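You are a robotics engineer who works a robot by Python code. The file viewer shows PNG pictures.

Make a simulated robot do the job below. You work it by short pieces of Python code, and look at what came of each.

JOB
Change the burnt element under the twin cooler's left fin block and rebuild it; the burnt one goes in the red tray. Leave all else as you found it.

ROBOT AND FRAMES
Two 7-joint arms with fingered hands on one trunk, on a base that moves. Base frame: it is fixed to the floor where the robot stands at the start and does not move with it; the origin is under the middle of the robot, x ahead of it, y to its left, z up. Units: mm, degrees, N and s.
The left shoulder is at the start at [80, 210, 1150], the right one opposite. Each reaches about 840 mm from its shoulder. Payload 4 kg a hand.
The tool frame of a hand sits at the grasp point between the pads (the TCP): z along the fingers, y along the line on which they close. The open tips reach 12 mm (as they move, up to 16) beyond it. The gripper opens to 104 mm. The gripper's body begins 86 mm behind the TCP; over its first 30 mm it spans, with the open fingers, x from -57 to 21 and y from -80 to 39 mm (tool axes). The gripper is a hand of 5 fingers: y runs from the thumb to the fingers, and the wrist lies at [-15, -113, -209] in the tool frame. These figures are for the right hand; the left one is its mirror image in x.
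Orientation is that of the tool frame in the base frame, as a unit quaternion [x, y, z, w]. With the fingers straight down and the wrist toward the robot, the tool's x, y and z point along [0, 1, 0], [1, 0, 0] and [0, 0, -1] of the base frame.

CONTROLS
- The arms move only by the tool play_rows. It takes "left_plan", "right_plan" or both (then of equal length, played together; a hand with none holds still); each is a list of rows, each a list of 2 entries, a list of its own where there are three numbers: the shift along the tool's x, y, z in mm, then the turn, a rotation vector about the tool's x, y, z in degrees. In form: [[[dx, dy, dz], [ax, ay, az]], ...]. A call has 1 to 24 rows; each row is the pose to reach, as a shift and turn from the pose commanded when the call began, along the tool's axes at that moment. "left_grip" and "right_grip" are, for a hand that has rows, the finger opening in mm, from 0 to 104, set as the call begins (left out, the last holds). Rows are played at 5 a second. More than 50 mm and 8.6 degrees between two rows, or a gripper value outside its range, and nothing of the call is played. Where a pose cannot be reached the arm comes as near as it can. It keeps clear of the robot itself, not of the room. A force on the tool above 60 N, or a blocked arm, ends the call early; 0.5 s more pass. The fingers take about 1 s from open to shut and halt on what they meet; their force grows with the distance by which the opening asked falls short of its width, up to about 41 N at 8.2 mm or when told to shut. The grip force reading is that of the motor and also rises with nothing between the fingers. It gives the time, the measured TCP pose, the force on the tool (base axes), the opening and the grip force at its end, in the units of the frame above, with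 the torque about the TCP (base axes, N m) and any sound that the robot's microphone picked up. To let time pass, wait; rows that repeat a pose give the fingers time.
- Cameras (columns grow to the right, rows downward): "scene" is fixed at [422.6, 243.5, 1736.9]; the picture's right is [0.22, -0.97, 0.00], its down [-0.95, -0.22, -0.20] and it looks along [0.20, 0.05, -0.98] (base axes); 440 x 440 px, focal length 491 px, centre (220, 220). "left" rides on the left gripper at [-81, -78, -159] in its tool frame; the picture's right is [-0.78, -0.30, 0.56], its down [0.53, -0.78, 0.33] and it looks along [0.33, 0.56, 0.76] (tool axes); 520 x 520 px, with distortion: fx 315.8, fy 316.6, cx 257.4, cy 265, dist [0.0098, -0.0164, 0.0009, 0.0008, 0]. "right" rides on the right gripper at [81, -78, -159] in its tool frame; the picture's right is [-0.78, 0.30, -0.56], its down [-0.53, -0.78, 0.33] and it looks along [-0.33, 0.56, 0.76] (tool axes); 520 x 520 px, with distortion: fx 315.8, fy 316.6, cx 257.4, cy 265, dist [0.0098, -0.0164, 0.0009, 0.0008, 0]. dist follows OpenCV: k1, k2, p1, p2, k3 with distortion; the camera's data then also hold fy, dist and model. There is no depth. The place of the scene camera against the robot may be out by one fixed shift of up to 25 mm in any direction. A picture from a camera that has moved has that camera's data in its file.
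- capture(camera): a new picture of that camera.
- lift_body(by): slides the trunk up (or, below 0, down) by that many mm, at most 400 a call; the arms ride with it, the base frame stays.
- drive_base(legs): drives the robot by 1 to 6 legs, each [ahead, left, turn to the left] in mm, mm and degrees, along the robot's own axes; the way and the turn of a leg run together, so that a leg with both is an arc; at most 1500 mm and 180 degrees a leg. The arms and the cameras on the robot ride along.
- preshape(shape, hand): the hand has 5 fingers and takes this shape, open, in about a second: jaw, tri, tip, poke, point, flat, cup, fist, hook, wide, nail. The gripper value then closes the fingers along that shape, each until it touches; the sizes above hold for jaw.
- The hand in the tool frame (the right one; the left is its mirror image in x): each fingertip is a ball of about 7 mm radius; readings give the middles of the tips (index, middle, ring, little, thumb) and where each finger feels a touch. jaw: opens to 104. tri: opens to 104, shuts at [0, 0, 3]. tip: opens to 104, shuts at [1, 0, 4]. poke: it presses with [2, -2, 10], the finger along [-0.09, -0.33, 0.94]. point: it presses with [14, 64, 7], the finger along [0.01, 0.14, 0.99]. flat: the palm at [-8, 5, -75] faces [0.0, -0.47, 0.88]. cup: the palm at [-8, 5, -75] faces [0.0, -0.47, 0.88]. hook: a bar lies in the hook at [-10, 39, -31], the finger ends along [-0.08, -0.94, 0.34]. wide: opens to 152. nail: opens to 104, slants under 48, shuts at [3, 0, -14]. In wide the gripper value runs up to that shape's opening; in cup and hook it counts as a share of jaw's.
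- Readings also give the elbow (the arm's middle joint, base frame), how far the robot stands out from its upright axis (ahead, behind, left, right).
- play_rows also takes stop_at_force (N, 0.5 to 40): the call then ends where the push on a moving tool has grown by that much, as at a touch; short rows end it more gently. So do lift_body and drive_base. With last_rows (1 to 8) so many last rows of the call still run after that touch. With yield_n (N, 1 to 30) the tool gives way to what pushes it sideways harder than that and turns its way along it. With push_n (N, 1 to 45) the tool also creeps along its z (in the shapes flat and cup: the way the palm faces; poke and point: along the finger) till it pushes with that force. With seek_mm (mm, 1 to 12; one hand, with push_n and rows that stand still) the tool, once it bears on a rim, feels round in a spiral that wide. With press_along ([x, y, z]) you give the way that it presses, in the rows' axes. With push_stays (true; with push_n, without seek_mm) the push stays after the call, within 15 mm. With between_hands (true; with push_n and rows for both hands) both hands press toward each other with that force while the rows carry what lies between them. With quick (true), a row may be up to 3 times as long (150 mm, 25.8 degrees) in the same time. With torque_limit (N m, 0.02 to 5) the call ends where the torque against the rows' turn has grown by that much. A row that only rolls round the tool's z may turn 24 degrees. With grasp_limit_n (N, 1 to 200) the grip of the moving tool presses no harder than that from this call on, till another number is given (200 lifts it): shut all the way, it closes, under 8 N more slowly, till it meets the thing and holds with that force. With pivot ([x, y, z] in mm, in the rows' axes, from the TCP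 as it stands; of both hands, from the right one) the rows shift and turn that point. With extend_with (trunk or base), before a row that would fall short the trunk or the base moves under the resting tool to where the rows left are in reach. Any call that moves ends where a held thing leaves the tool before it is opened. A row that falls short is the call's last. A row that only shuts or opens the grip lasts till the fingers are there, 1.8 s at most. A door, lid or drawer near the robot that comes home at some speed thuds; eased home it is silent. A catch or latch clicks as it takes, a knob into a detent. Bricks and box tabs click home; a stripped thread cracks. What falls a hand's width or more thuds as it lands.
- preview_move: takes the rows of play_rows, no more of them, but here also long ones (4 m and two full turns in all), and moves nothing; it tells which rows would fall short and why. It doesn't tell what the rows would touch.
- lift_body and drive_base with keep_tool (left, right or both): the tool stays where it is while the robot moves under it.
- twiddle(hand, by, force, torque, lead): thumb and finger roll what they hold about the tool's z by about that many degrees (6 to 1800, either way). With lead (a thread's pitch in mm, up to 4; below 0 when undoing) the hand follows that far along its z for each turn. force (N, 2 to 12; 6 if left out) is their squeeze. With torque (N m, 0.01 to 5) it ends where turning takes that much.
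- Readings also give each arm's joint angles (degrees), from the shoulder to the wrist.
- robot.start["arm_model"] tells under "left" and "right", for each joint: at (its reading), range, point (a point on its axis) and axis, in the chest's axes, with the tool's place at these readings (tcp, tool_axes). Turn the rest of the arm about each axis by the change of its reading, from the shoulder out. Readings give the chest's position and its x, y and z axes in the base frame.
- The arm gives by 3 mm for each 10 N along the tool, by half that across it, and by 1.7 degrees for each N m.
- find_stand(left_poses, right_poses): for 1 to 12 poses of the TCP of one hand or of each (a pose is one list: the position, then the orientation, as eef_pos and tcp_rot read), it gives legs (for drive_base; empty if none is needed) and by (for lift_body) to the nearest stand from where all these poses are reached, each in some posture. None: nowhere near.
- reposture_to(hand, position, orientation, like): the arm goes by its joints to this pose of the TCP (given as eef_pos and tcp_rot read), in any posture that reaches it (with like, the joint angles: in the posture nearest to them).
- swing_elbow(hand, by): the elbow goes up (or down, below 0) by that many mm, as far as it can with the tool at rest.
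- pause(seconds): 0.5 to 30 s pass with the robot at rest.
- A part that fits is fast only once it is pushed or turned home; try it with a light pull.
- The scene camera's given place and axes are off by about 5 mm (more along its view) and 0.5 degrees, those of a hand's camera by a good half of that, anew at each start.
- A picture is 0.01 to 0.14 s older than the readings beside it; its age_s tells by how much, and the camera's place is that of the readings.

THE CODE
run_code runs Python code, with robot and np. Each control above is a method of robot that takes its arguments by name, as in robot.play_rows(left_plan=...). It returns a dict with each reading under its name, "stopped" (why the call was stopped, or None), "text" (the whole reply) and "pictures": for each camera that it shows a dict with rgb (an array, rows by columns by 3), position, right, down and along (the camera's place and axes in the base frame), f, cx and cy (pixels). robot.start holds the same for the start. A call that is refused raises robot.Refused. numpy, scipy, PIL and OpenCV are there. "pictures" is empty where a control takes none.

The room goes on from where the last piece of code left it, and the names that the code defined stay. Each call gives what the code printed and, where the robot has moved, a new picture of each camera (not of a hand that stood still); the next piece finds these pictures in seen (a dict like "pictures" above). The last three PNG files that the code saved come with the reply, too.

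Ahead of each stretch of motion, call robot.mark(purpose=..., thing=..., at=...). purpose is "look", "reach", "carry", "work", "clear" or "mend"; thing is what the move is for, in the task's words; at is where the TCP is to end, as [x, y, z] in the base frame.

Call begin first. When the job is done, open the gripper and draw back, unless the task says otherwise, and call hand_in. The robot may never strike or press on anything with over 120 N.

Request:
begin()

```text
The code runs in /workdir/runs/start0.
time_s: 0.0
left_eef_pos: [424.2, 430.6, 1020.1]
left_tcp_rot: [0.707, 0.707, -0.001, 0.0]
left_wrist_force: [0.1, -0.4, -0.9]
left_ft_torque: [0.0, -0.01, 0.0]
left_finger_gap: 103.7
left_grasp_force: 0.1
left_shape: jaw
left_fingertips: [[-5.3, 58.4, 3.4], [10.7, 59.3, 3.9], [27.8, 60.2, -1.0], [42.7, 57.5, -19.9], [0.5, -58.8, 1.3]]
left_joint angles: [61.9, 54.3, -20.3, 103.9, 47.4, -115.3, -8.9]
left_elbow: [184.4, 418.2, 957.2]
right_eef_pos: [361.4, 27.8, 1014.8]
right_tcp_rot: [0.707, 0.707, -0.001, 0.0]
right_wrist_force: [-0.3, 0.9, -0.8]
right_ft_torque: [0.02, -0.01, -0.01]
right_finger_gap: 103.7
right_grasp_force: 0.0
right_shape: jaw
right_fingertips: [[7.2, 58.0, 2.8], [-11.2, 58.9, 4.5], [-27.9, 58.6, -0.2], [-43.6, 57.2, -18.9], [-0.2, -58.9, 2.5]]
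right_joint angles: [-78.9, 52.9, 29.6, 115.4, -61.4, -115.3, 2.8]
right_elbow: [112.6, 15.7, 953.1]
trunk travel left (down, up): [-525.0, 315.0]
robot x, y, heading: [1.0, -0.3, 0.1]
stands out: [501.0, 270.0, 494.0, 291.0]
chest position: [2.2, 1.2, 1150.1]
chest axes: [[1.0, 0.0, -0.0018], [0.0, 1.0, -0.0018], [0.0018, 0.0018, 1.0]]
at 0 s; pictures: scene, right, left
```

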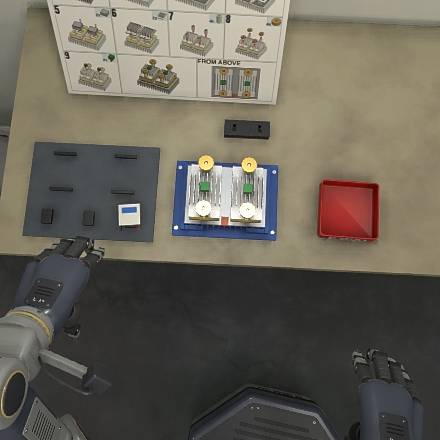

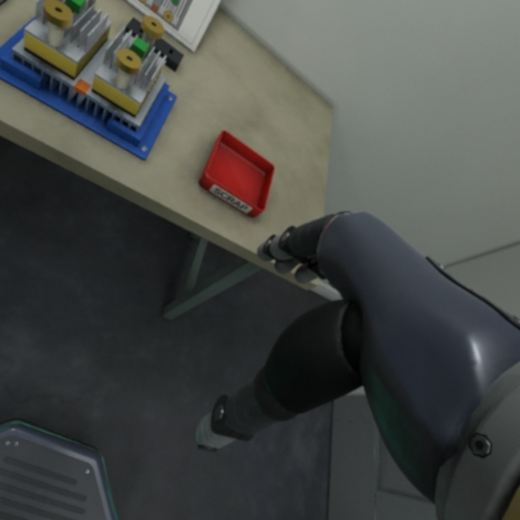

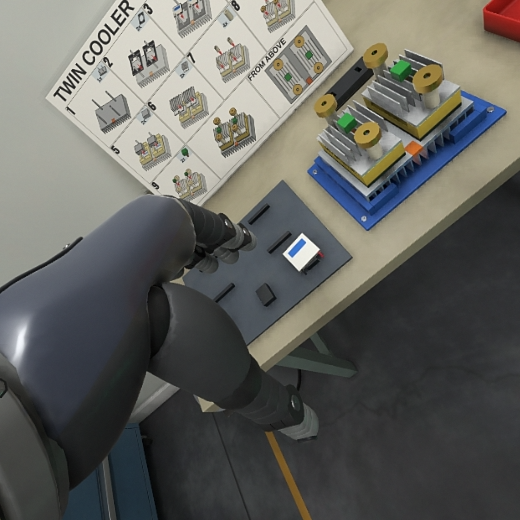

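```python
from PIL import Image
import cv2, json
print(robot.start.keys())
P=robot.start['pictures']
for k,v in P.items():
    print(k,{a:(b if a!='rgb' else b.shape) for a,b in v.items()})
def up(rgb,box,s,name):
    x0,y0,x1,y1=box
    im=cv2.resize(rgb[y0:y1,x0:x1],None,fx=s,fy=s,interpolation=cv2.INTER_CUBIC)
    Image.fromarray(im).save(name)
up(P['scene']['rgb'],(40,0,300,110),5,'a.png')
up(P['scene']['rgb'],(10,105,300,255),4,'b.png')
up(P['left']['rgb'],(40,0,360,215),4,'c.png')
print(robot.start['arm_model'])
```

```text
dict_keys(['stopped', 'text', 'time_s', 'left_eef_pos', 'left_tcp_rot', 'left_wrist_force', 'left_ft_torque', 'left_finger_gap', 'left_grasp_force', 'left_shape', 'left_fingertips', 'left_joint angles', 'left_elbow', 'right_eef_pos', 'right_tcp_rot', 'right_wrist_force', 'right_ft_torque', 'right_finger_gap', 'right_grasp_force', 'right_shape', 'right_fingertips', 'right_joint angles', 'right_elbow', 'trunk travel left (down, up)', 'robot x, y, heading', 'stands out', 'chest position', 'chest axes', 'pictures', 'arm_model'])
scene {'position': array([ 422.6,  243.5, 1736.9]), 'right': array([ 0.2227, -0.9749,  0.    ]), 'down': array([-0.9544, -0.218 , -0.204 ]), 'along': array([ 0.1989,  0.0454, -0.979 ]), 'f': 491.1, 'cx': 220.0, 'cy': 220.0, 'age_s': 0.127, 'rgb': (440, 440, 3)}
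right {'position': array([ 282.5,  109.3, 1175.2]), 'right': array([ 0.2959, -0.7753,  0.5579]), 'down': array([-0.7775, -0.5348, -0.3308]), 'along': array([ 0.5548, -0.336 , -0.7611]), 'f': 315.8, 'cx': 257.4, 'cy': 265.0, 'fy': 316.6, 'dist': array([ 0.0098, -0.0164,  0.0009,  0.0008,  0.    ]), 'model': 'radial', 'age_s': 0.049, 'rgb': (520, 520, 3)}
left {'position': array([ 346.9,  349.6, 1180.6]), 'right': array([-0.2964, -0.7771, -0.5553]), 'down': array([-0.7772,  0.5341, -0.3326]), 'along': array([ 0.5551,  0.333 , -0.7623]), 'f': 315.8, 'cx': 257.4, 'cy': 265.0, 'fy': 316.6, 'dist': array([ 0.0098, -0.0164,  0.0009,  0.0008,  0.    ]), 'model': 'radial', 'age_s': 0.033, 'rgb': (520, 520, 3)}
{'left': {'at': [61.91, 54.29, -20.26, 103.9, 47.39, -115.34, -8.87], 'range': [[-107.0, 107.0], [-66.0, 124.0], [-147.0, 147.0], [2.0, 147.0], [-164.0, 164.0], [-115.0, 115.0], [-172.0, 172.0]], 'point': [[77.8, 207.8, 70.6], [77.9, 207.9, 0.6], [112.4, 272.5, -51.7], [181.7, 416.7, -189.2], [215.1, 414.5, -97.0], [307.6, 442.4, 82.7], [349.9, 442.6, 26.9]], 'axis': [[-0.0018, -0.0018, 1.0], [0.8822, -0.4708, 0.0007], [-0.3833, -0.7174, 0.5818], [0.733, -0.6195, -0.2809], [-0.4534, -0.1371, -0.8807], [0.123, -0.9883, 0.0905], [-0.6038, -0.0021, 0.7971]], 'slides': [False, False, False, False, False, False, False], 'tcp': [421.6, 428.0, -126.3], 'tool_axes': [[-0.0001, 1.0, 0.0026], [1.0, 0.0001, 0.0025], [0.0025, 0.0026, -1.0]]}, 'right': {'at': [-78.88, 52.91, 29.61, 115.38, -61.38, -115.28, 2.77], 'range': [[-107.0, 107.0], [-66.0, 124.0], [-147.0, 147.0], [2.0, 147.0], [-164.0, 164.0], [-115.0, 115.0], [-172.0, 172.0]], 'point': [[77.8, -212.2, 69.9], [77.9, -212.1, -0.1], [91.9, -141.5, -54.3], [112.7, 14.7, -194.5], [149.2, 0.9, -104.5], [243.5, 9.4, 76.2], [285.8, 9.6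, 20.4]], 'axis': [[0.0018, 0.0018, -1.0], [0.9812, -0.1928, 0.0014], [0.1549, 0.7838, -0.6014], [0.7963, -0.4594, -0.3936], [0.4619, 0.0417, 0.8859], [0.0386, -0.9989, 0.0269], [0.6039, 0.0019, -0.797]], 'slides': [False, False, False, False, False, False, False], 'tcp': [357.5, 24.9, -132.7], 'tool_axes': [[0.0, 1.0, 0.0024], [1.0, 0.0, 0.0027], [0.0027, 0.0024, -1.0]]}}
at 0 s; pictures: a.png, b.png, c.png
```

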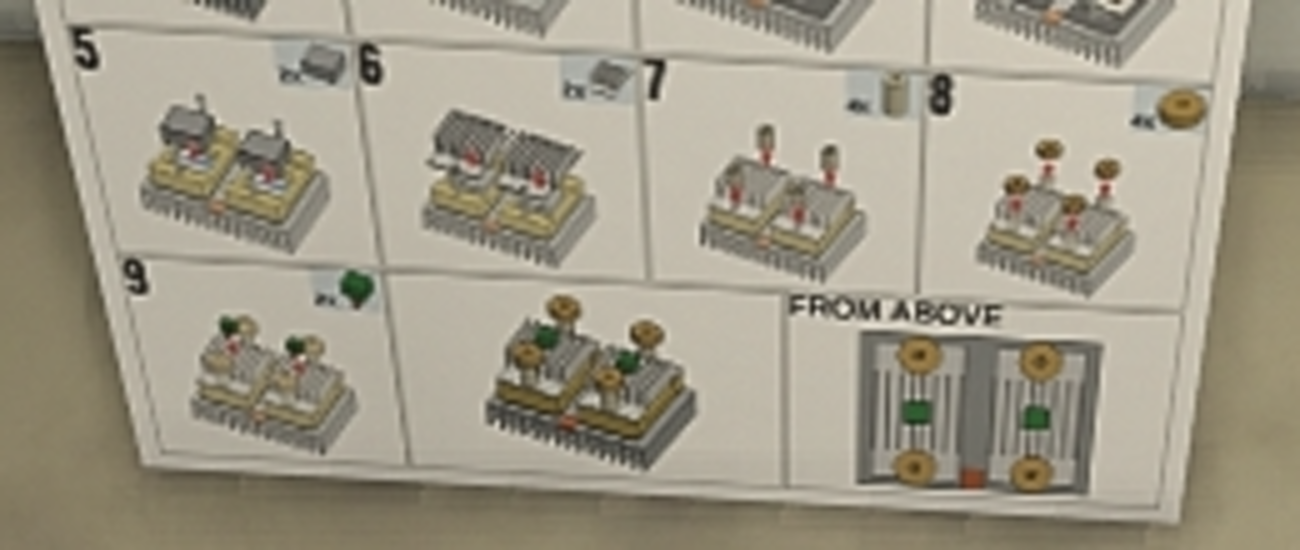

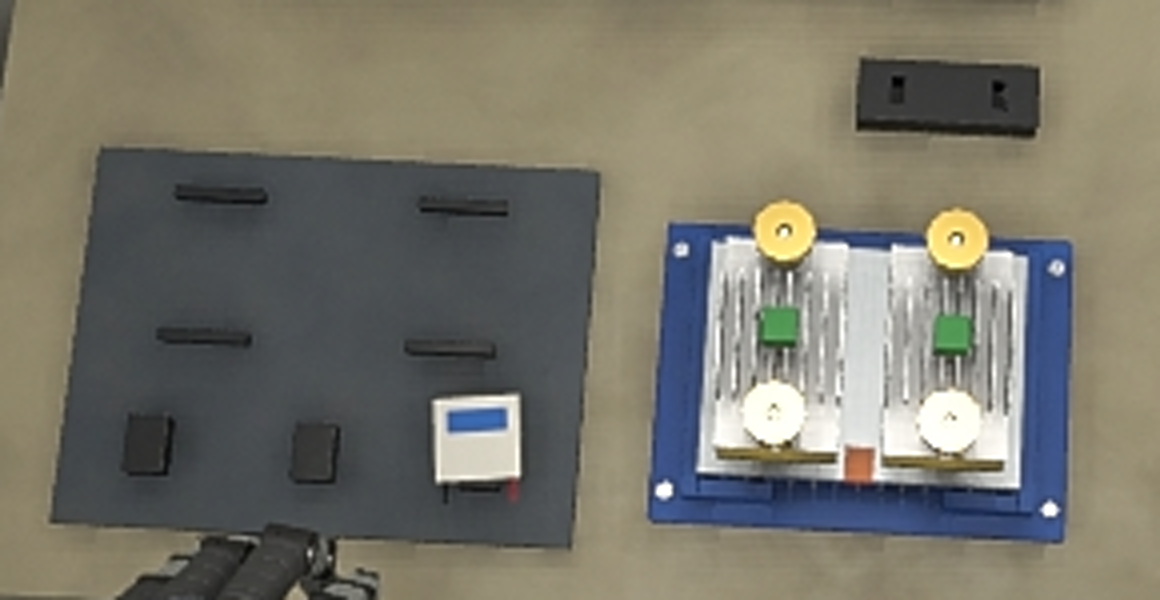

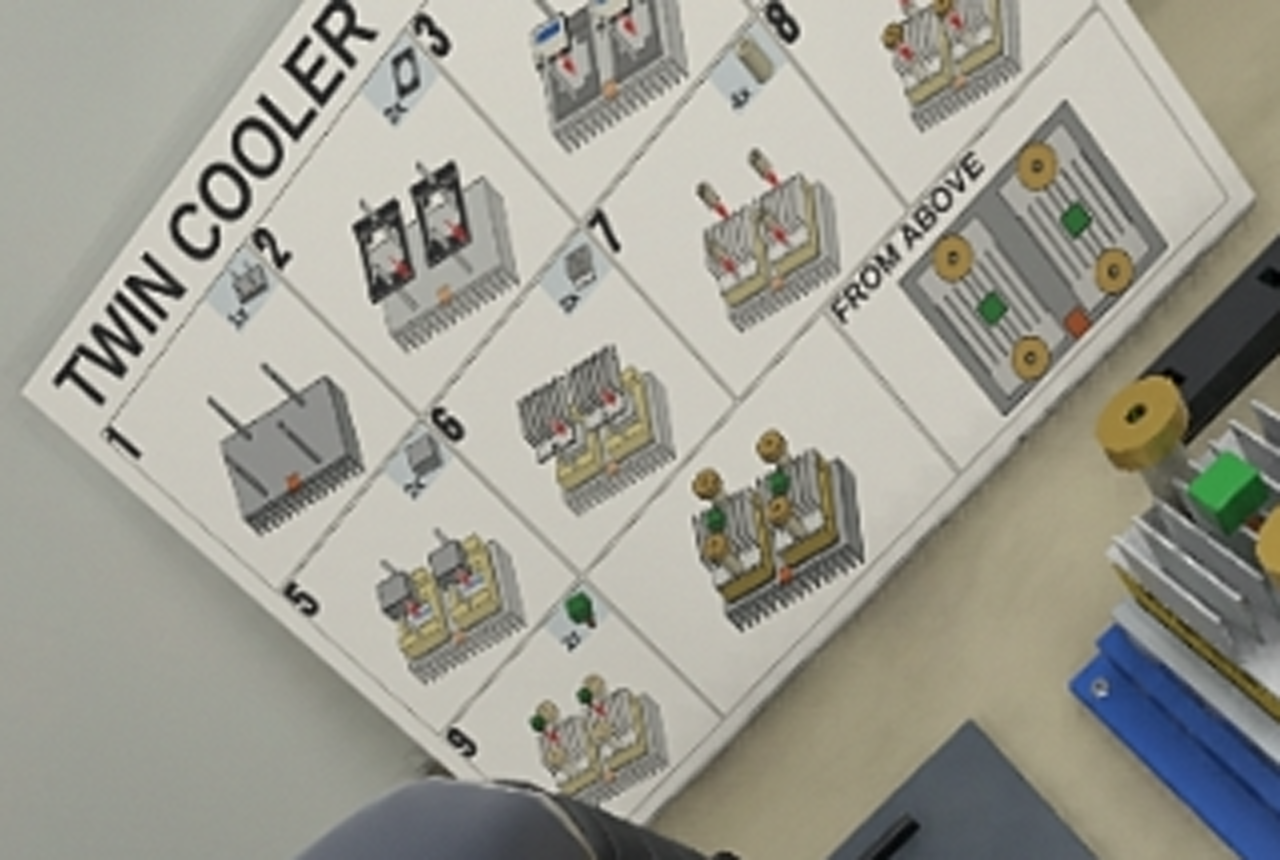

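```python
def cap(cam,n=6):
    ims=[];
    for i in range(n):
        r=robot.capture(camera=cam)
        p=r['pictures'][cam]; ims.append(p['rgb'].astype(np.float32))
    q=dict(p); q['rgb']=np.clip(np.mean(ims,0)+0.5,0,255).astype(np.uint8)
    return q
S0=cap('scene',10);L0=cap('left',10);R0=cap('right',10)
def up(rgb,box,s,name):
    x0,y0,x1,y1=box
    im=cv2.resize(rgb[y0:y1,x0:x1],None,fx=s,fy=s,interpolation=cv2.INTER_LANCZOS4)
    Image.fromarray(im).save(name)
up(L0['rgb'],(295,30,520,240),5,'a.png')
up(R0['rgb'],(0,0,200,170),6,'b.png')
up(L0['rgb'],(170,170,370,370),5,'c.png')
print(robot.capture(camera='scene')['text'])
```

```text
taken
at 0 s; pictures: a.png, b.png, c.png
```

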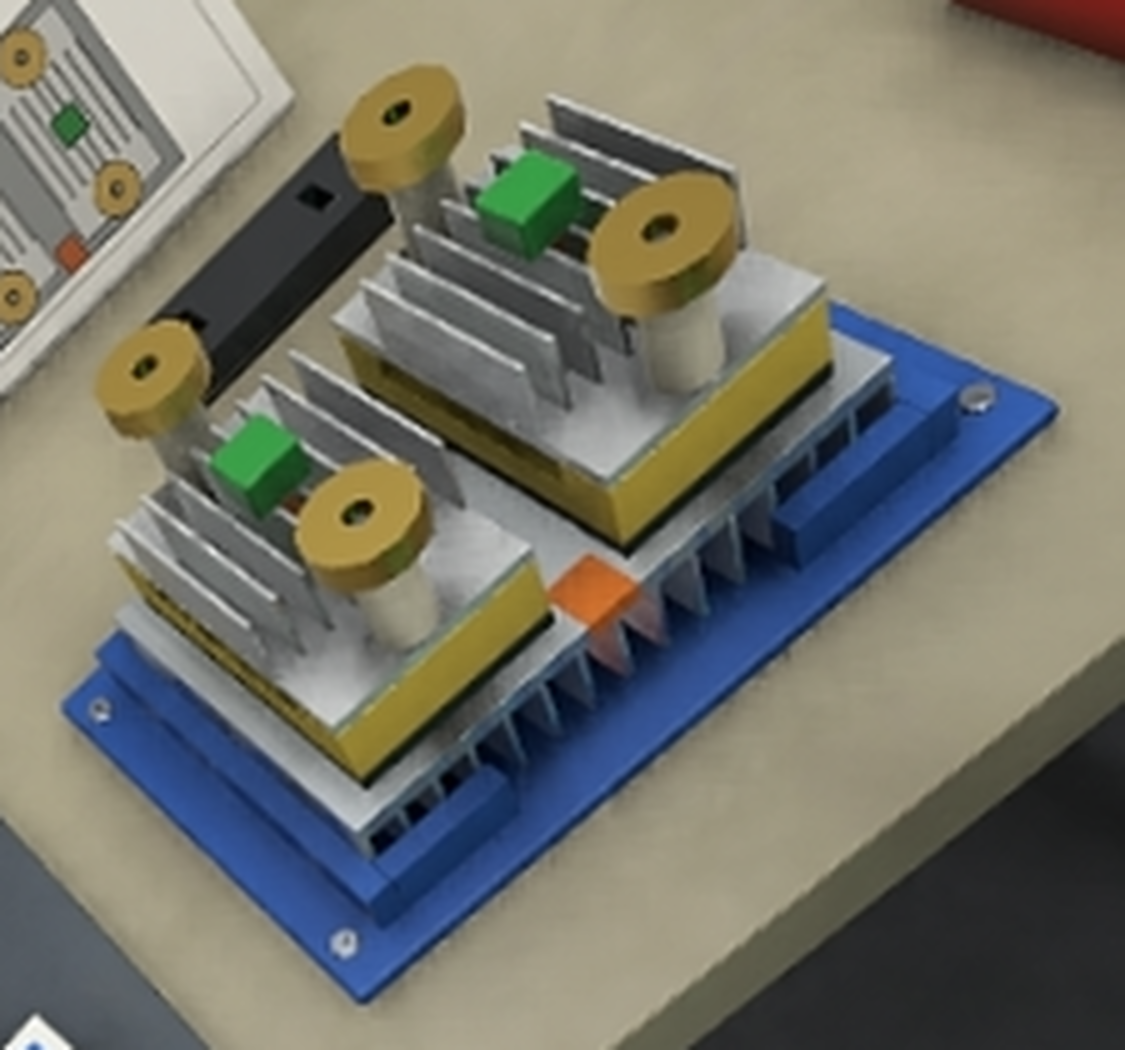

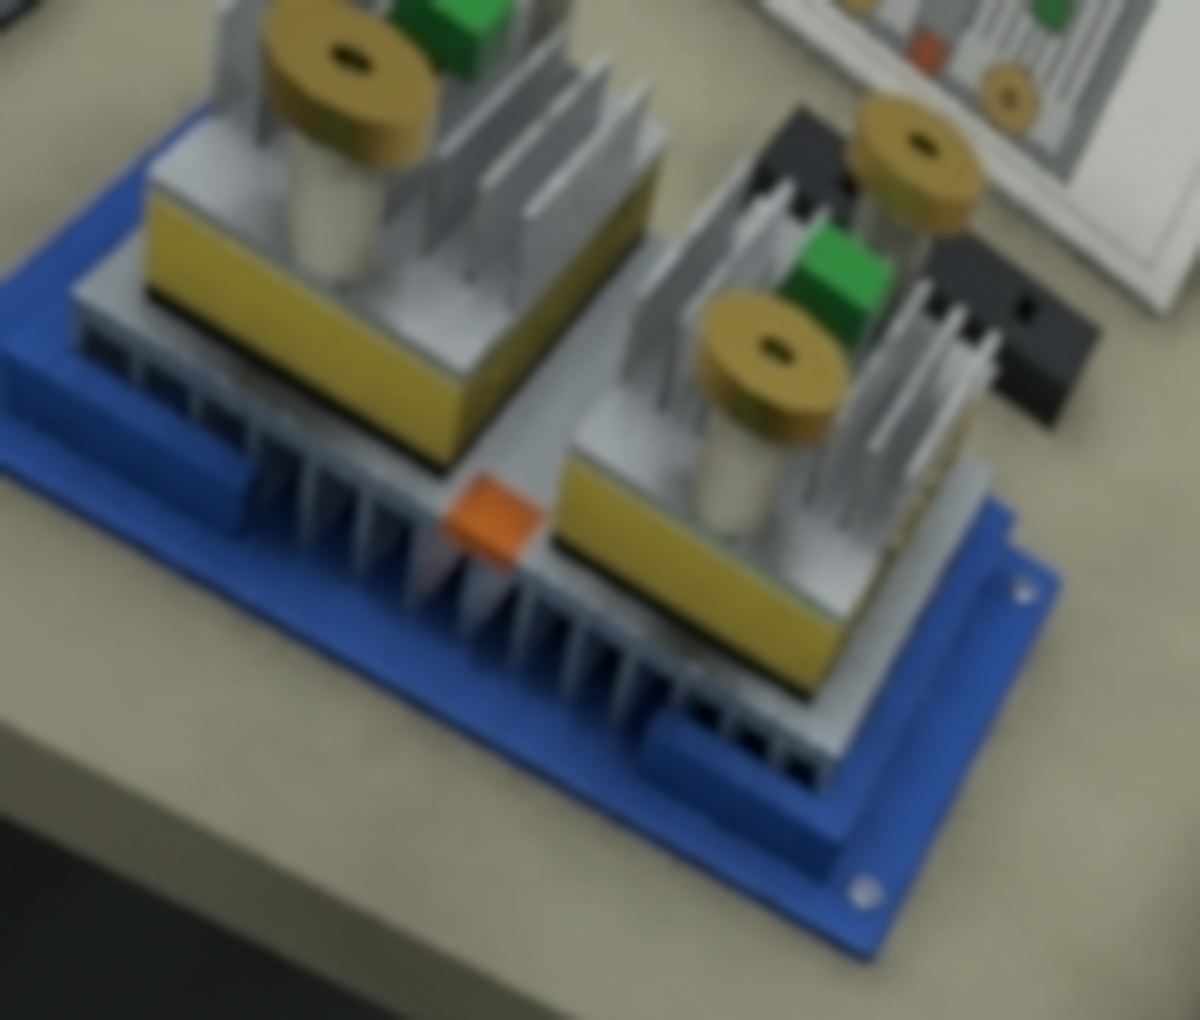

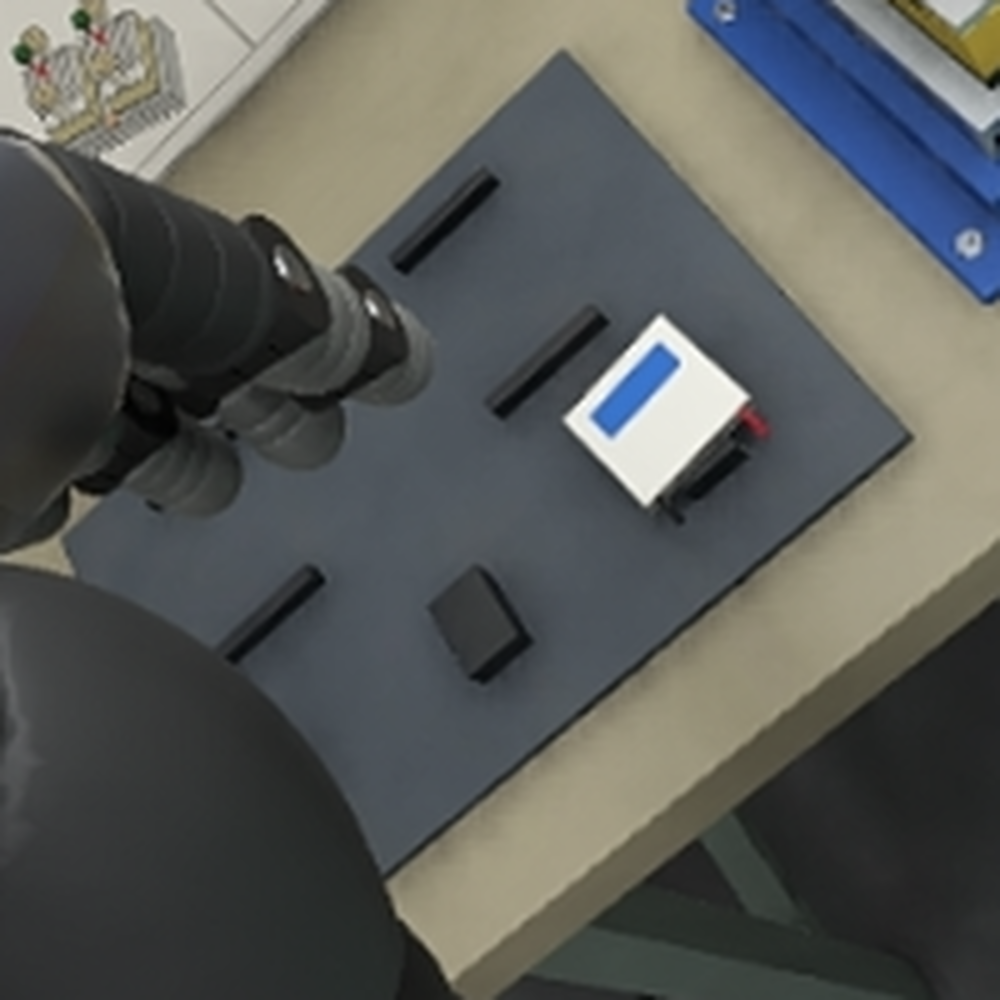

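```python
def ray(c,u,v):
    fx=c['f'];fy=c.get('fy',fx)
    if 'dist' in c:
        K=np.array([[fx,0,c['cx']],[0,fy,c['cy']],[0,0,1.]])
        x,y=cv2.undistortPoints(np.array([[[u,v]]],float),K,np.array(c['dist'],float))[0,0]
    else: x=(u-c['cx'])/fx;y=(v-c['cy'])/fy
    d=np.array(c['right'])*x+np.array(c['down'])*y+np.array(c['along'])
    return np.array(c['position'],float),d/np.linalg.norm(d)
def proj(c,p):
    p=np.atleast_2d(np.array(p,float))-c['position']
    R=np.array([c['right'],c['down'],c['along']])
    q=p@R.T
    fx=c['f'];fy=c.get('fy',fx)
    K=np.array([[fx,0,c['cx']],[0,fy,c['cy']],[0,0,1.]])
    uv,_=cv2.projectPoints(q,np.zeros(3),np.zeros(3),K,np.array(c.get('dist',np.zeros(5)),float))
    return uv[:,0].squeeze()
def tri(obs):
    A=np.zeros((3,3));b=np.zeros(3);rs=[]
    for c,u,v in obs:
        o,d=ray(c,u,v);M=np.eye(3)-np.outer(d,d);A+=M;b+=M@o;rs.append((o,M))
    p=np.linalg.solve(A,b)
    return p.round(1),[round(float(np.linalg.norm(M@(p-o))),1) for o,M in rs]
def onz(c,u,v,z):
    o,d=ray(c,u,v);return (o+d*(z-o[2])/d[2]).round(1)
def px(box,s,u,v): return box[0]+(u+.5)/s-.5, box[1]+(v+.5)/s-.5
s=lambda u,v:(S0,*px((10,105),4,u,v))
l=lambda u,v:(L0,*px((295,30),5,u,v))
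r=lambda u,v:(R0,*px((0,0),6,u,v))
l2=lambda u,v:(L0,*px((170,170),5,u,v))
pts={'nutLN':[s(774,412),l(358,513),r(351,58)],
'nutLF':[s(785,232),l(145,367)],
'nutRN':[s(950,419),l(660,228),r(776,350)],
'nutRF':[s(956,239),l(397,111),r(924,144)],
'screwNL':[s(664,490),l(344,942)],
'screwNR':[s(1050,509),l(978,397),r(864,891)],
'screwFL':[s(681,249),l(99,710)],
'screwFR':[s(1057,268),r(1023,588)],
'orange':[s(859,464),l(594,592),r(492,521)],
'greenL':[s(779,325),l(254,450)],
'greenR':[s(953,333),l(528,187),r(840,262)],
'matNR':[s(571,548),l2(912,437)],
'matFR':[s(599,172),l2(564,49)],
'elFL':[s(433,399),l2(564,420)],
'elFR':[s(520,394),l2(662,314)],
'elNR':[s(521,478),l2(750,399)],
'elNL':[s(436,482),l2(648,507)],
'holderR':[s(999,90),l(316,195),r(1026,305)],
}
for k,o in pts.items():
    print(k,tri(o), tri(o[1:]) if len(o)==3 else '')
```

```text
nutLN (array([606.1, 304.5, 906. ]), [10.9, 8.3, 4.9]) (array([602.3, 297.9, 909. ]), [3.3, 3.3])
nutLF (array([680.3, 319.7, 918.8]), [8.8, 8.8]) 
nutRN (array([618.2, 229.7, 906.4]), [10.8, 8.1, 5.7]) (array([613.9, 224. , 909.1]), [3.9, 3.9])
nutRF (array([699.1, 243.2, 906.6]), [11.9, 8.7, 6.2]) (array([694.4, 236.9, 909.2]), [4.2, 4.2])
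screwNL (array([571.9, 355.2, 831.8]), [8.7, 8.7]) 
screwNR (array([606.8, 174. , 812.8]), [10.5, 7.8, 6.2]) (array([602.2, 169.3, 816.3]), [4.3, 4.3])
screwFL (array([691.4, 375.6, 823.9]), [9.7, 9.7]) 
screwFR (array([737.2, 198.3, 792.2]), [6.0, 6.0]) 
orange (array([604.1, 265.9, 838.5]), [11.1, 8.8, 5.5]) (array([599.1, 259.6, 843.1]), [4.1, 4.1])
greenL (array([639.4, 313.1, 915.1]), [8.8, 8.8]) 
greenR (array([657.5, 236.6, 901.5]), [10.9, 8.4, 5.5]) (array([651.6, 230.9, 905.2]), [4.0, 4.0])
matNR (array([537.2, 391.8, 825.1]), [8.7, 8.7]) 
matFR (array([722.9, 424.1, 820.2]), [10.4, 10.4]) 
elFL (array([593.5, 470.8, 831.4]), [9.9, 9.9]) 
elFR (array([603.4, 431.3, 834.2]), [9.2, 9.2]) 
elNR (array([563.6, 420.4, 836.8]), [8.9, 8.9]) 
elNL (array([554.9, 459. , 832.1]), [9.6, 9.6]) 
holderR (array([808.2, 238.9, 818.7]), [13.0, 9.9, 6.1]) (array([798.4, 232.2, 824.7]), [4.3, 4.3])
at 0 s; pictures: none, as the robot has not moved
```

```python
up(L0['rgb'],(90,0,260,130),7,'a.png')
up(S0['rgb'],(30,0,170,100),9,'b.png')
up(S0['rgb'],(160,0,300,110),9,'c.png')
```

```text
at 0 s; pictures: a.png, b.png, c.png
```

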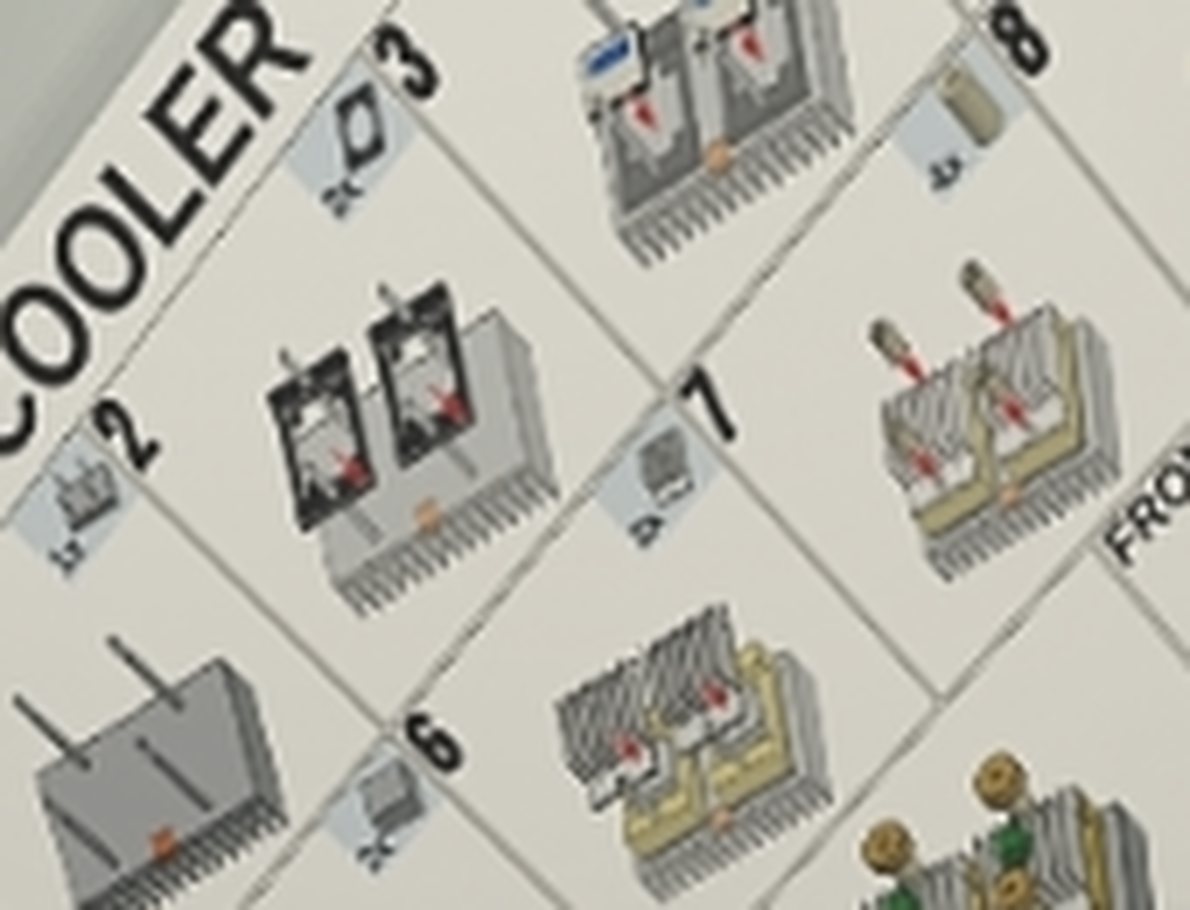

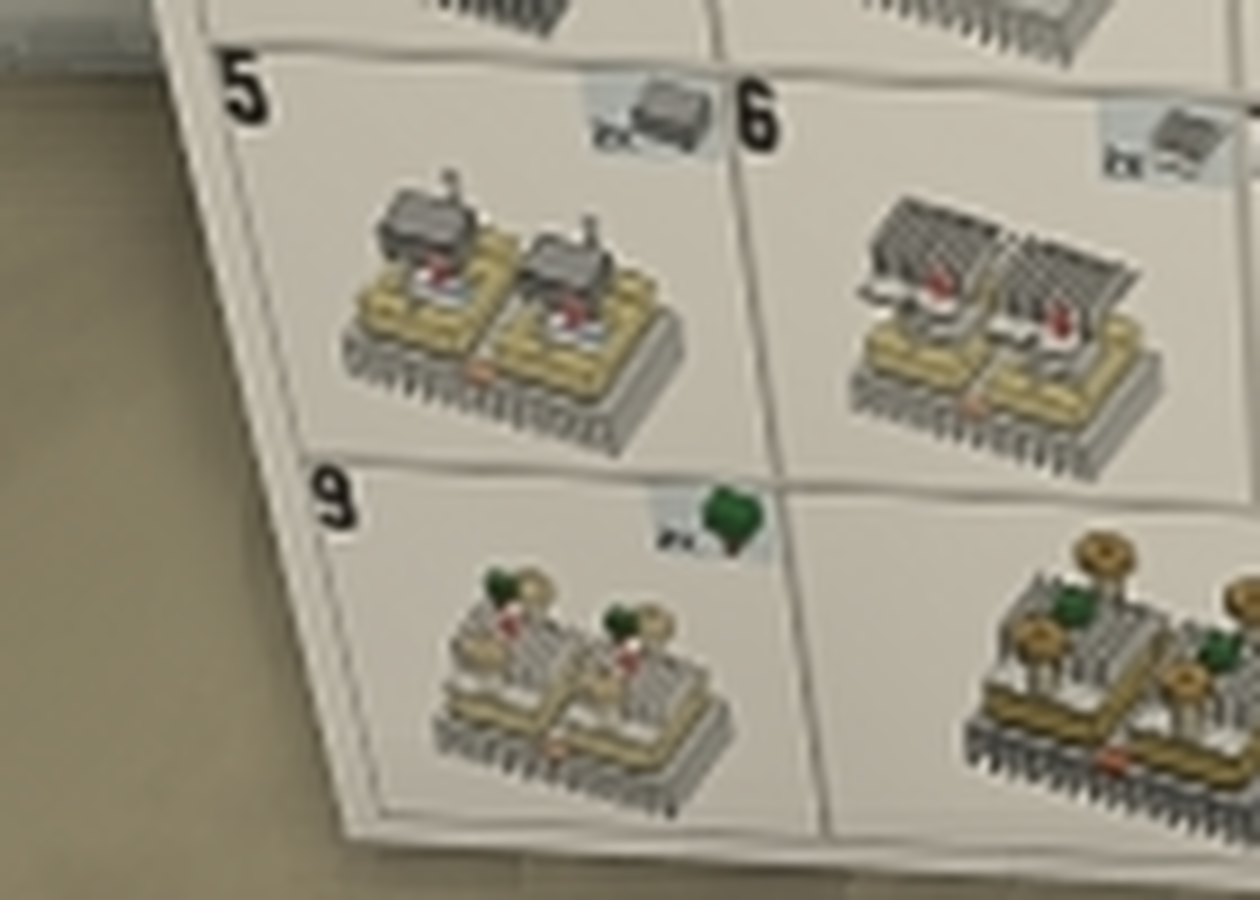

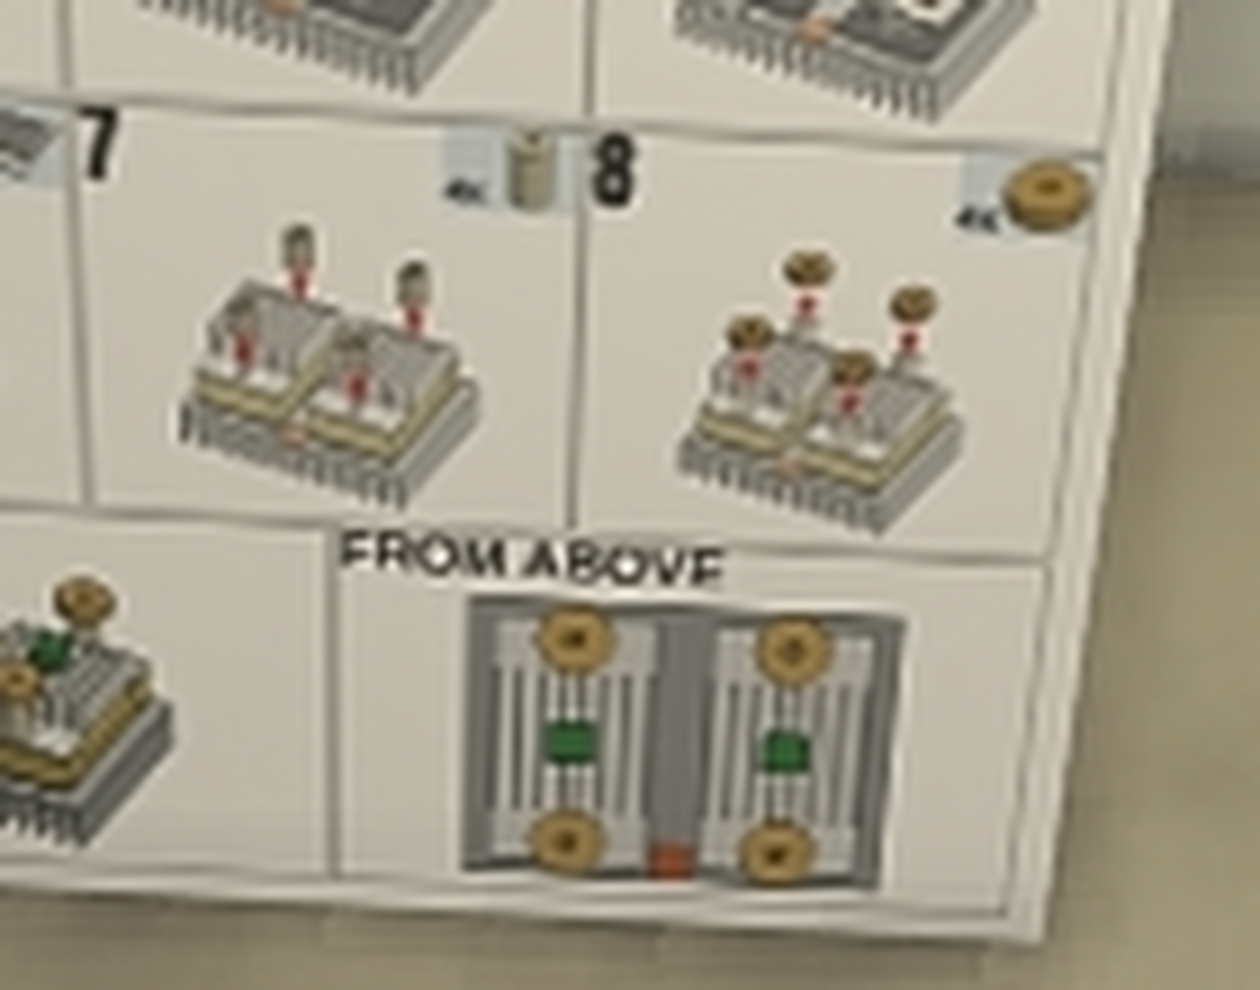

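```python
from scipy.spatial.transform import Rotation as Rot, Slerp
from scipy.optimize import least_squares
VIEWS={'S0':('scene',S0),'L0':('left',L0),'R0':('right',R0)}
OBS=[]  # (view, point, u, v, sigma)
for k,o in pts.items():
    for c,u,v in o:
        nm='S0' if c is S0 else 'L0' if c is L0 else 'R0'
        OBS.append((nm,k,u,v,0.4))
CAL={'scene':np.zeros(6),'left':np.zeros(6),'right':np.zeros(6)}
def cor(c,cam,cal=None):
    x=(cal or CAL)[cam]
    R=np.array([c['right'],c['down'],c['along']],float).T
    U,_,Vt=np.linalg.svd(R);R=U@Vt
    q=dict(c); q['position']=np.array(c['position'],float)+R@x[:3]
    R2=R@Rot.from_rotvec(np.radians(x[3:])).as_matrix()
    q['right'],q['down'],q['along']=R2.T
    return q
def ba(extra=None,verbose=True):
    names=sorted({o[1] for o in OBS if sum(p[1]==o[1] for p in OBS)>1})
    ob=[o for o in OBS if o[1] in names]
    X0=[tri([(VIEWS[v][1],a,b) for v,k,a,b,_ in ob if k==n])[0] for n in names]
    sig={'scene':[12,12,12,.4,.4,.4],'left':[2,2,2,.25,.25,.25],'right':[2,2,2,.25,.25,.25]}
    def un(x): return {'scene':x[:6],'left':x[6:12],'right':x[12:18]},dict(zip(names,x[18:].reshape(-1,3)))
    def f(x):
        cal,X=un(x);res=[]
        cs={v:cor(c,cam,cal) for v,(cam,c) in VIEWS.items()}
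        for v,k,a,b,sg in ob: res+=list((proj(cs[v],X[k])-[a,b])/sg)
        for k in cal: res+=list(cal[k]/sig[k])
        if extra: res+=list(extra(cal,X))
        return np.array(res)
    so=least_squares(f,np.r_[CAL['scene'],CAL['left'],CAL['right'],np.ravel(X0)])
    cal,X=un(so.x);CAL.update(cal)
    rr=so.fun[:2*len(ob)].reshape(-1,2)
    if verbose:
        print({k:v.round(2) for k,v in cal.items()}); print('rms',np.sqrt((rr**2).mean()))
        for o,e in zip(ob,rr):
            if np.abs(e).max()>2: print('  big',o[0],o[1],(e*o[4]).round(2))
        for k in names: print(k,X[k].round(1))
    return X
def ex(cal,X):
    return [(X['nutLN'][2]-X[k][2])/.3 for k in ('nutLF','nutRN','nutRF')]+[(X['screwNL'][2]-X[k][2])/.3 for k in ('screwNR','screwFL','screwFR')]
X=ba(ex)
Sc=cor(S0,'scene')
for n,(u,v,z) in dict(edgeL=(0,252,815),edgeR=(439,274,815),tray=(349,210,825),basefront=(255,386,250),basefront2=(255,386,150)).items(): print(n,onz(Sc,u,v,z))
```

```text
{'scene': array([11.79,  2.  ,  6.67, -0.23,  0.2 ,  0.67]), 'left': array([ 0.6 ,  1.92,  0.96, -0.27, -0.12,  0.11]), 'right': array([ 1.81, -1.17, -0.66,  0.2 ,  0.28, -0.09])}
rms 0.37488592077920585
elFL [594.5 465.3 823.7]
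elFR [605.6 426.3 823.4]
elNL [556.1 454.  823.1]
elNR [566.2 415.9 824.1]
greenL [643.6 306.  902.7]
greenR [655.7 231.7 902.3]
holderR [804.8 233.5 820.5]
matFR [725.6 418.1 809.9]
matNR [541.  387.6 806.5]
nutLF [684.7 312.8 907. ]
nutLN [604.6 299.3 906.9]
nutRF [697.6 238.  907. ]
nutRN [616.9 224.9 906.8]
orange [602.7 260.9 839.3]
screwFL [694.9 369.5 811.7]
screwFR [724.1 188.3 811.7]
screwNL [577.2 349.8 811.7]
screwNR [606.4 169.3 811.7]
edgeL [460.5 660.8 815. ]
edgeR [ 593.3 -149.5  815. ]
tray [675.8  35.8 825. ]
basefront [265.1  92.9 250. ]
basefront2 [254.4  83.5 150. ]
at 0 s; pictures: none, as the robot has not moved
```

```python
PSI=9.25
def Rdown(psi):
    c,s_=np.cos(np.radians(psi)),np.sin(np.radians(psi))
    return np.array([[c,s_,0],[s_,-c,0],[0,0,-1.]]).T
def quat(R): return list(Rot.from_matrix(R).as_quat())
AM=robot.start['arm_model']
def fk(hand,q):
    m=AM[hand];R=np.eye(3);t=np.zeros(3);P=[]
    for i in range(7):
        a=np.array(m['axis'][i]);p=np.array(m['point'][i]);P.append(R@p+t)
        Ri=Rot.from_rotvec(a/np.linalg.norm(a)*np.radians(q[i]-m['at'][i])).as_matrix()
        t=R@(p-Ri@p)+t;R=R@Ri
    return R@np.array(m['tcp'])+t,R@np.array(m['tool_axes']).T,P
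def ik(hand,p,R,base,q0=None):
    bx,by,bh,bz=base;Rb=Rot.from_euler('z',bh,degrees=True).as_matrix()
    pl=Rb.T@(np.array(p,float)-[bx,by,bz]);Rl=Rb.T@R
    m=AM[hand];rg=np.array(m['range']);mid=rg.mean(1);hw=(rg[:,1]-rg[:,0])/2
    q0=np.clip(np.array(m['at'] if q0 is None else q0),rg[:,0]+1,rg[:,1]-1)
    def f(q):
        a,b,_=fk(hand,q)
        return np.r_[a-pl,5*np.degrees(Rot.from_matrix(b@Rl.T).as_rotvec()),1.0*((q-mid)/hw)**3]
    so=least_squares(f,q0,bounds=(rg[:,0],rg[:,1]))
    return so.x.round(0),np.abs(so.fun[:6]).max().round(1),(Rb@fk(hand,so.x)[2][3]+[bx,by,bz]).round(0)
Sc=cor(S0,'scene')
for n,(u,v,z) in dict(railRF=(464,206,815),railRN=(450,348,815),railLF=(221,194,815),railLN=(204,336,815),pedM=(314,451,818),pedL=(146,443,818),holL=(898,84,821),holR=(999,89,821)).items(): print(n,onz(Sc,*px((10,105),4,u,v),z))
T={'probe':(644,306,897),'hi':(644,306,990),'el':(644,306,842),'hold':(797,282,840),'rails':(660,447,830),'railsL':(640,565,825),'ped':(565,515,825),'spare':(580,440,822),'tray':(676,36,835),'trayhi':(676,36,950)}
for base in [(190,100,0,1150),(200,120,9,1150),(200,120,9,1200),(170,150,0,1150)]:
    print(base)
    for k,p in T.items(): print('  ',k,*ik('left',p,Rdown(PSI),base))
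print(robot.find_stand(left_poses=[list(p)+quat(Rdown(PSI)) for p in T.values()])['text'])
```

```text
railRF [693.1 477.4 815. ]
railRN [622.2 466.2 815. ]
railLF [674. 595. 815.]
railLN [603.  583.4 815. ]
pedM [559.1 515.8 818. ]
pedL [546.  594.8 818. ]
holL [797.3 282.9 821. ]
holR [805.2 233.9 821. ]
(190, 100, 0, 1150)
   probe [ 62.  71. -81.  91. 101. -78. -56.] 0.0 [ 384.  567. 1051.]
   hi [ 60.  82. -72.  91. 110. -84. -49.] 0.0 [ 401.  573. 1102.]
   el [ 63.  64. -84.  89.  95. -75. -60.] 0.0 [ 374.  556. 1018.]
   hold [ 30.  69. -65.  43.  94. -80. -75.] 0.0 [ 500.  460. 1036.]
   rails [ 67.  68. -82.  67. 104. -84. -84.] 0.0 [ 356.  572. 1037.]
   railsL [  69.   72.  -81.   46.  107.  -94. -104.] 0.0 [ 353.  580. 1057.]
   ped [ 87.  71. -90.  75. 109. -87. -94.] 0.0 [ 264.  592. 1053.]
   spare [ 84.  67. -91.  86. 104. -81. -82.] 0.0 [ 277.  586. 1036.]
   tray [ 16.  60. -73.  76.  74. -65. -30.] 0.0 [509. 398. 995.]
   trayhi [ 16.  76. -71.  80.  86. -71. -22.] 0.0 [ 541.  406. 1072.]
(200, 120, 9, 1150)
   probe [ 46.  71. -79.  87. 100. -76. -53.] 0.0 [ 392.  580. 1051.]
   hi [ 44.  82. -71.  87. 108. -83. -47.] 0.0 [ 408.  585. 1103.]
   el [ 46.  64. -82.  85.  94. -74. -57.] 0.0 [ 381.  569. 1016.]
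   hold [ 12.  70. -59.  34.  90. -79. -76.] 0.0 [ 499.  454. 1040.]
   rails [ 53.  68. -80.  66. 102. -83. -81.] 0.0 [ 357.  591. 1034.]
   railsL [  56.   72.  -80.   48.  106.  -91. -100.] 0.0 [ 346.  603. 1053.]
   ped [ 74.  69. -89.  77. 107. -85. -89.] 0.0 [ 261.  618. 1045.]
   spare [ 69.  66. -89.  85. 102. -80. -77.] 0.0 [ 281.  609. 1027.]
   tray [ -1.  61. -68.  67.  74. -64. -33.] 0.0 [ 499.  392. 1000.]
   trayhi [ -0.  76. -68.  70.  84. -72. -25.] 0.0 [ 528.  399. 1072.]
(200, 120, 9, 1200)
   probe [ 46.  65. -82.  85.  94. -74. -57.] 0.0 [ 382.  570. 1070.]
   hi [ 45.  76. -76.  88. 104. -79. -50.] 0.0 [ 399.  584. 1126.]
   el [ 46.  57. -83.  81.  88. -72. -63.] 0.0 [ 371.  553. 1034.]
   hold [  9.  66. -54.  28.  85. -77. -83.] 0.0 [ 496.  435. 1068.]
   rails [ 52.  62. -80.  61.  98. -81. -86.] 0.0 [ 357.  576. 1056.]
   railsL [  54.   66.  -77.   42.  101.  -89. -105.] 0.0 [ 353.  589. 1076.]
   ped [ 73.  63. -90.  72. 102. -83. -94.] 0.0 [ 263.  605. 1065.]
   spare [ 69.  59. -90.  81.  96. -78. -82.] 0.0 [ 279.  593. 1046.]
   tray [ -3.  55. -65.  62.  70. -62. -39.] 0.0 [ 481.  381. 1020.]
   trayhi [ -0.  70. -69.  70.  80. -68. -28.] 0.0 [ 518.  399. 1092.]
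(170, 150, 0, 1150)
   probe [ 53.  70. -79.  89.  98. -75. -49.] 0.0 [ 402.  594. 1047.]
   hi [ 51.  81. -71.  89. 106. -82. -43.] 0.0 [ 420.  599. 1100.]
   el [ 53.  63. -82.  86.  92. -73. -54.] 0.0 [ 391.  583. 1012.]
   hold [ 20.  69. -60.  37.  89. -78. -73.] 0.0 [ 502.  470. 1037.]
   rails [ 62.  67. -80.  70. 101. -81. -78.] 0.0 [ 360.  609. 1029.]
   railsL [ 67.  70. -80.  54. 106. -90. -96.] 0.0 [ 341.  625. 1048.]
   ped [ 83.  68. -89.  81. 106. -84. -86.] 0.0 [ 261.  638. 1041.]
   spare [ 78.  65. -89.  89. 100. -78. -74.] 0.0 [ 285.  627. 1023.]
   tray [  4.  61. -67.  65.  73. -64. -31.] 0.0 [ 506.  397. 1001.]
   trayhi [  5.  76. -67.  69.  83. -71. -24.] 0.0 [ 535.  403. 1072.]
legs: [[225.0, 150.0, 0.0], [0.0, 0.0, -15.0]]
by: 0.0
at 0 s; pictures: scene
```

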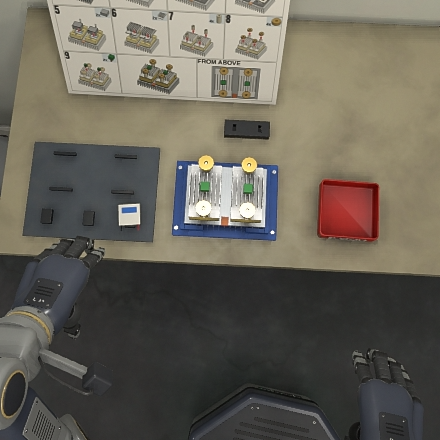

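```python
ST=dict(robot.start)
def upd(r,show=True,hand='left'):
    for k,v in r.items():
        if k not in('pictures',): ST[k]=v
    if show:
        p,R=pose(hand)
        psi=np.degrees(np.arctan2(R[1,0],R[0,0]))
        print('t',r.get('time_s'),'stop',r.get('stopped'),'| p',p,'psi %.2f'%psi,'zax',R[:,2].round(3),'F',r.get(hand+'_wrist_force'),'T',r.get(hand+'_ft_torque'),'gap',r.get(hand+'_finger_gap'),'gf',r.get(hand+'_grasp_force'))
        ex_={k:v for k,v in r.items() if k not in robot.start}
        if ex_: print('   ',ex_)
    return r
def pose(hand='left'):
    return np.array(ST[hand+'_eef_pos'],float),Rot.from_quat(ST[hand+'_tcp_rot']).as_matrix()
def path(hand,wps,step=40,astep=7,rnd=0,n=None,start=None):
    # wps: list of (p,R[,step]); returns list of (p,R)
    p0,R0=start or pose(hand);out=[]
    for w in wps:
        p1=np.array(w[0],float);R1=R0 if w[1] is None else w[1];st=w[2] if len(w)>2 else step
        rv=Rot.from_matrix(R0.T@R1).as_rotvec()
        k=n or max(1,int(np.ceil(np.linalg.norm(p1-p0)/st-1e-6)),int(np.ceil(np.degrees(np.linalg.norm(rv))/astep)))
        for i in range(1,k+1): out.append((p0+(p1-p0)*i/k,R0@Rot.from_rotvec(rv*i/k).as_matrix()))
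        p0,R0=p1,R1
    return out
def rows(hand,pp,ref=None):
    p0,R0=ref or pose(hand)
    return [[[float(a) for a in R0.T@(p-p0)],[float(a) for a in np.degrees(Rot.from_matrix(R0.T@R).as_rotvec())]] for p,R in pp]
def camat(hand,p,R):
    c0=robot.start['pictures'][hand];p0=np.array(robot.start[hand+'_eef_pos']);R0=Rot.from_quat(robot.start[hand+'_tcp_rot']).as_matrix()
    M=R@R0.T;q=dict(c0);q['position']=np.array(p)+M@(c0['position']-p0)
    for k in('right','down','along'): q[k]=M@c0[k]
    return q
for psi in (120,135,150,165):
    c=camat('right',(500,-10,990),Rdown(psi)); print(psi,proj(c,[(644,306,870),(580,440,820),(676,36,820)]).round(),ik('right',(500,-10,990),Rdown(psi),(210,120,0,1150)))
robot.mark(purpose='reach',thing='green probe of the left fin block',at=[644,306,897])
r=upd(robot.drive_base(legs=[[210,120,0]]));print(r['text'])
```

```text
120 [[137.  52.]
 [ 21.  -7.]
 [251. 251.]] (array([-82., 100.,  70., 147., -76., -96., -95.]), np.float64(0.3), array([ 310.,  204., 1198.]))
135 [[207.  84.]
 [123.  24.]
 [272. 279.]] (array([ -73.,  107.,   75.,  143.,  -79., -101., -115.]), np.float64(0.0), array([ 355.,  188., 1235.]))
150 [[262. 121.]
 [201.  63.]
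 [287. 310.]] (array([ -65.,  112.,   80.,  138.,  -84., -105., -131.]), np.float64(0.0), array([ 386.,  171., 1257.]))
165 [[306. 162.]
 [261. 106.]
 [296. 344.]] (array([-107.,  -66.,  114.,  134.,  100.,  -86.,  -16.]), np.float64(10.0), array([ 350., -356., 1020.]))
t 2.4 stop None | p [ 638.6  552.  1020.8] psi 89.84 zax [-0.    -0.003 -1.   ] F [-0.3, 0.4, 1.0] T [0.02, -0.03, 0.03] gap 103.7 gf 0.1
time_s: 2.4
left_eef_pos: [638.6, 552.0, 1020.8]
left_tcp_rot: [0.708, 0.706, -0.001, 0.001]
left_wrist_force: [-0.3, 0.4, 1.0]
left_ft_torque: [0.02, -0.03, 0.03]
left_finger_gap: 103.7
left_grasp_force: 0.1
left_shape: jaw
left_fingertips: [[-5.3, 58.4, 3.4], [10.7, 59.3, 3.9], [27.8, 60.2, -1.0], [42.7, 57.5, -19.9], [0.5, -58.8, 1.3]]
left_joint angles: [61.9, 54.3, -20.2, 103.9, 47.4, -115.4, -8.8]
left_elbow: [396.5, 535.8, 962.5]
right_eef_pos: [573.5, 148.7, 1016.8]
right_tcp_rot: [0.708, 0.706, -0.001, 0.0]
right_wrist_force: [0.5, 0.7, 0.0]
right_ft_torque: [0.01, -0.01, 0.02]
right_finger_gap: 103.7
right_grasp_force: 0.1
right_shape: jaw
right_fingertips: [[7.2, 58.0, 2.8], [-11.2, 58.9, 4.5], [-27.9, 58.6, -0.2], [-43.6, 57.2, -18.9], [-0.2, -58.9, 2.5]]
right_joint angles: [-78.8, 53.0, 29.6, 115.3, -61.4, -115.4, 2.7]
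right_elbow: [325.8, 137.6, 954.1]
trunk travel left (down, up): [-525.0, 315.0]
robot x, y, heading: [212.9, 122.8, -0.2]
stands out: [501.0, 270.0, 494.0, 291.0]
chest position: [214.2, 123.4, 1150.1]
chest axes: [[1.0, -0.0034, -0.0017], [0.0034, 1.0, -0.0017], [0.0017, 0.0017, 1.0]]
at 2 s; pictures: scene, right, left
```

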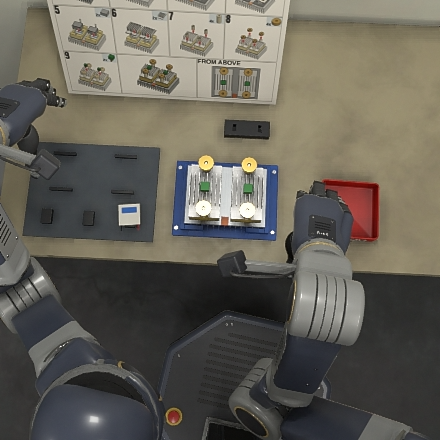

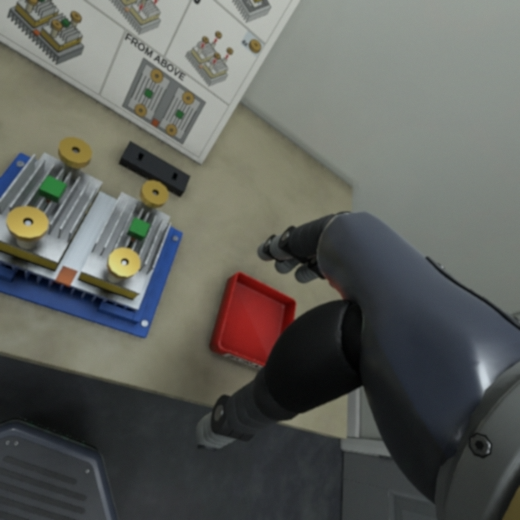

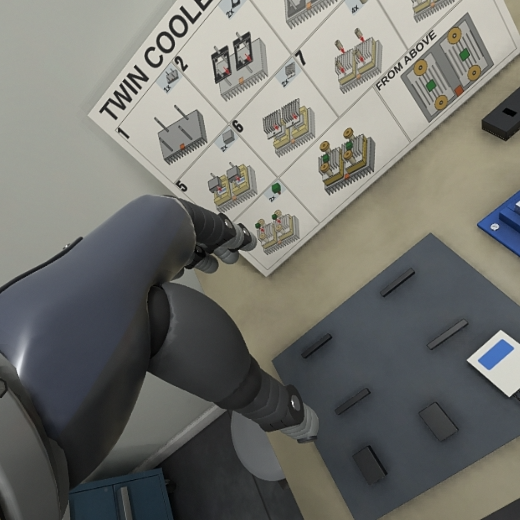

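```python
L1=cap('left',8);R1=cap('right',8)
VIEWS['L1']=('left',L1);VIEWS['R1']=('right',R1)
up(L1['rgb'],(260,200,520,520),4,'a.png')
up(R1['rgb'],(0,125,220,345),5,'b.png')
up(L1['rgb'],(250,0,520,220),5,'c.png')
```

```text
at 2 s; pictures: a.png, b.png, c.png
```

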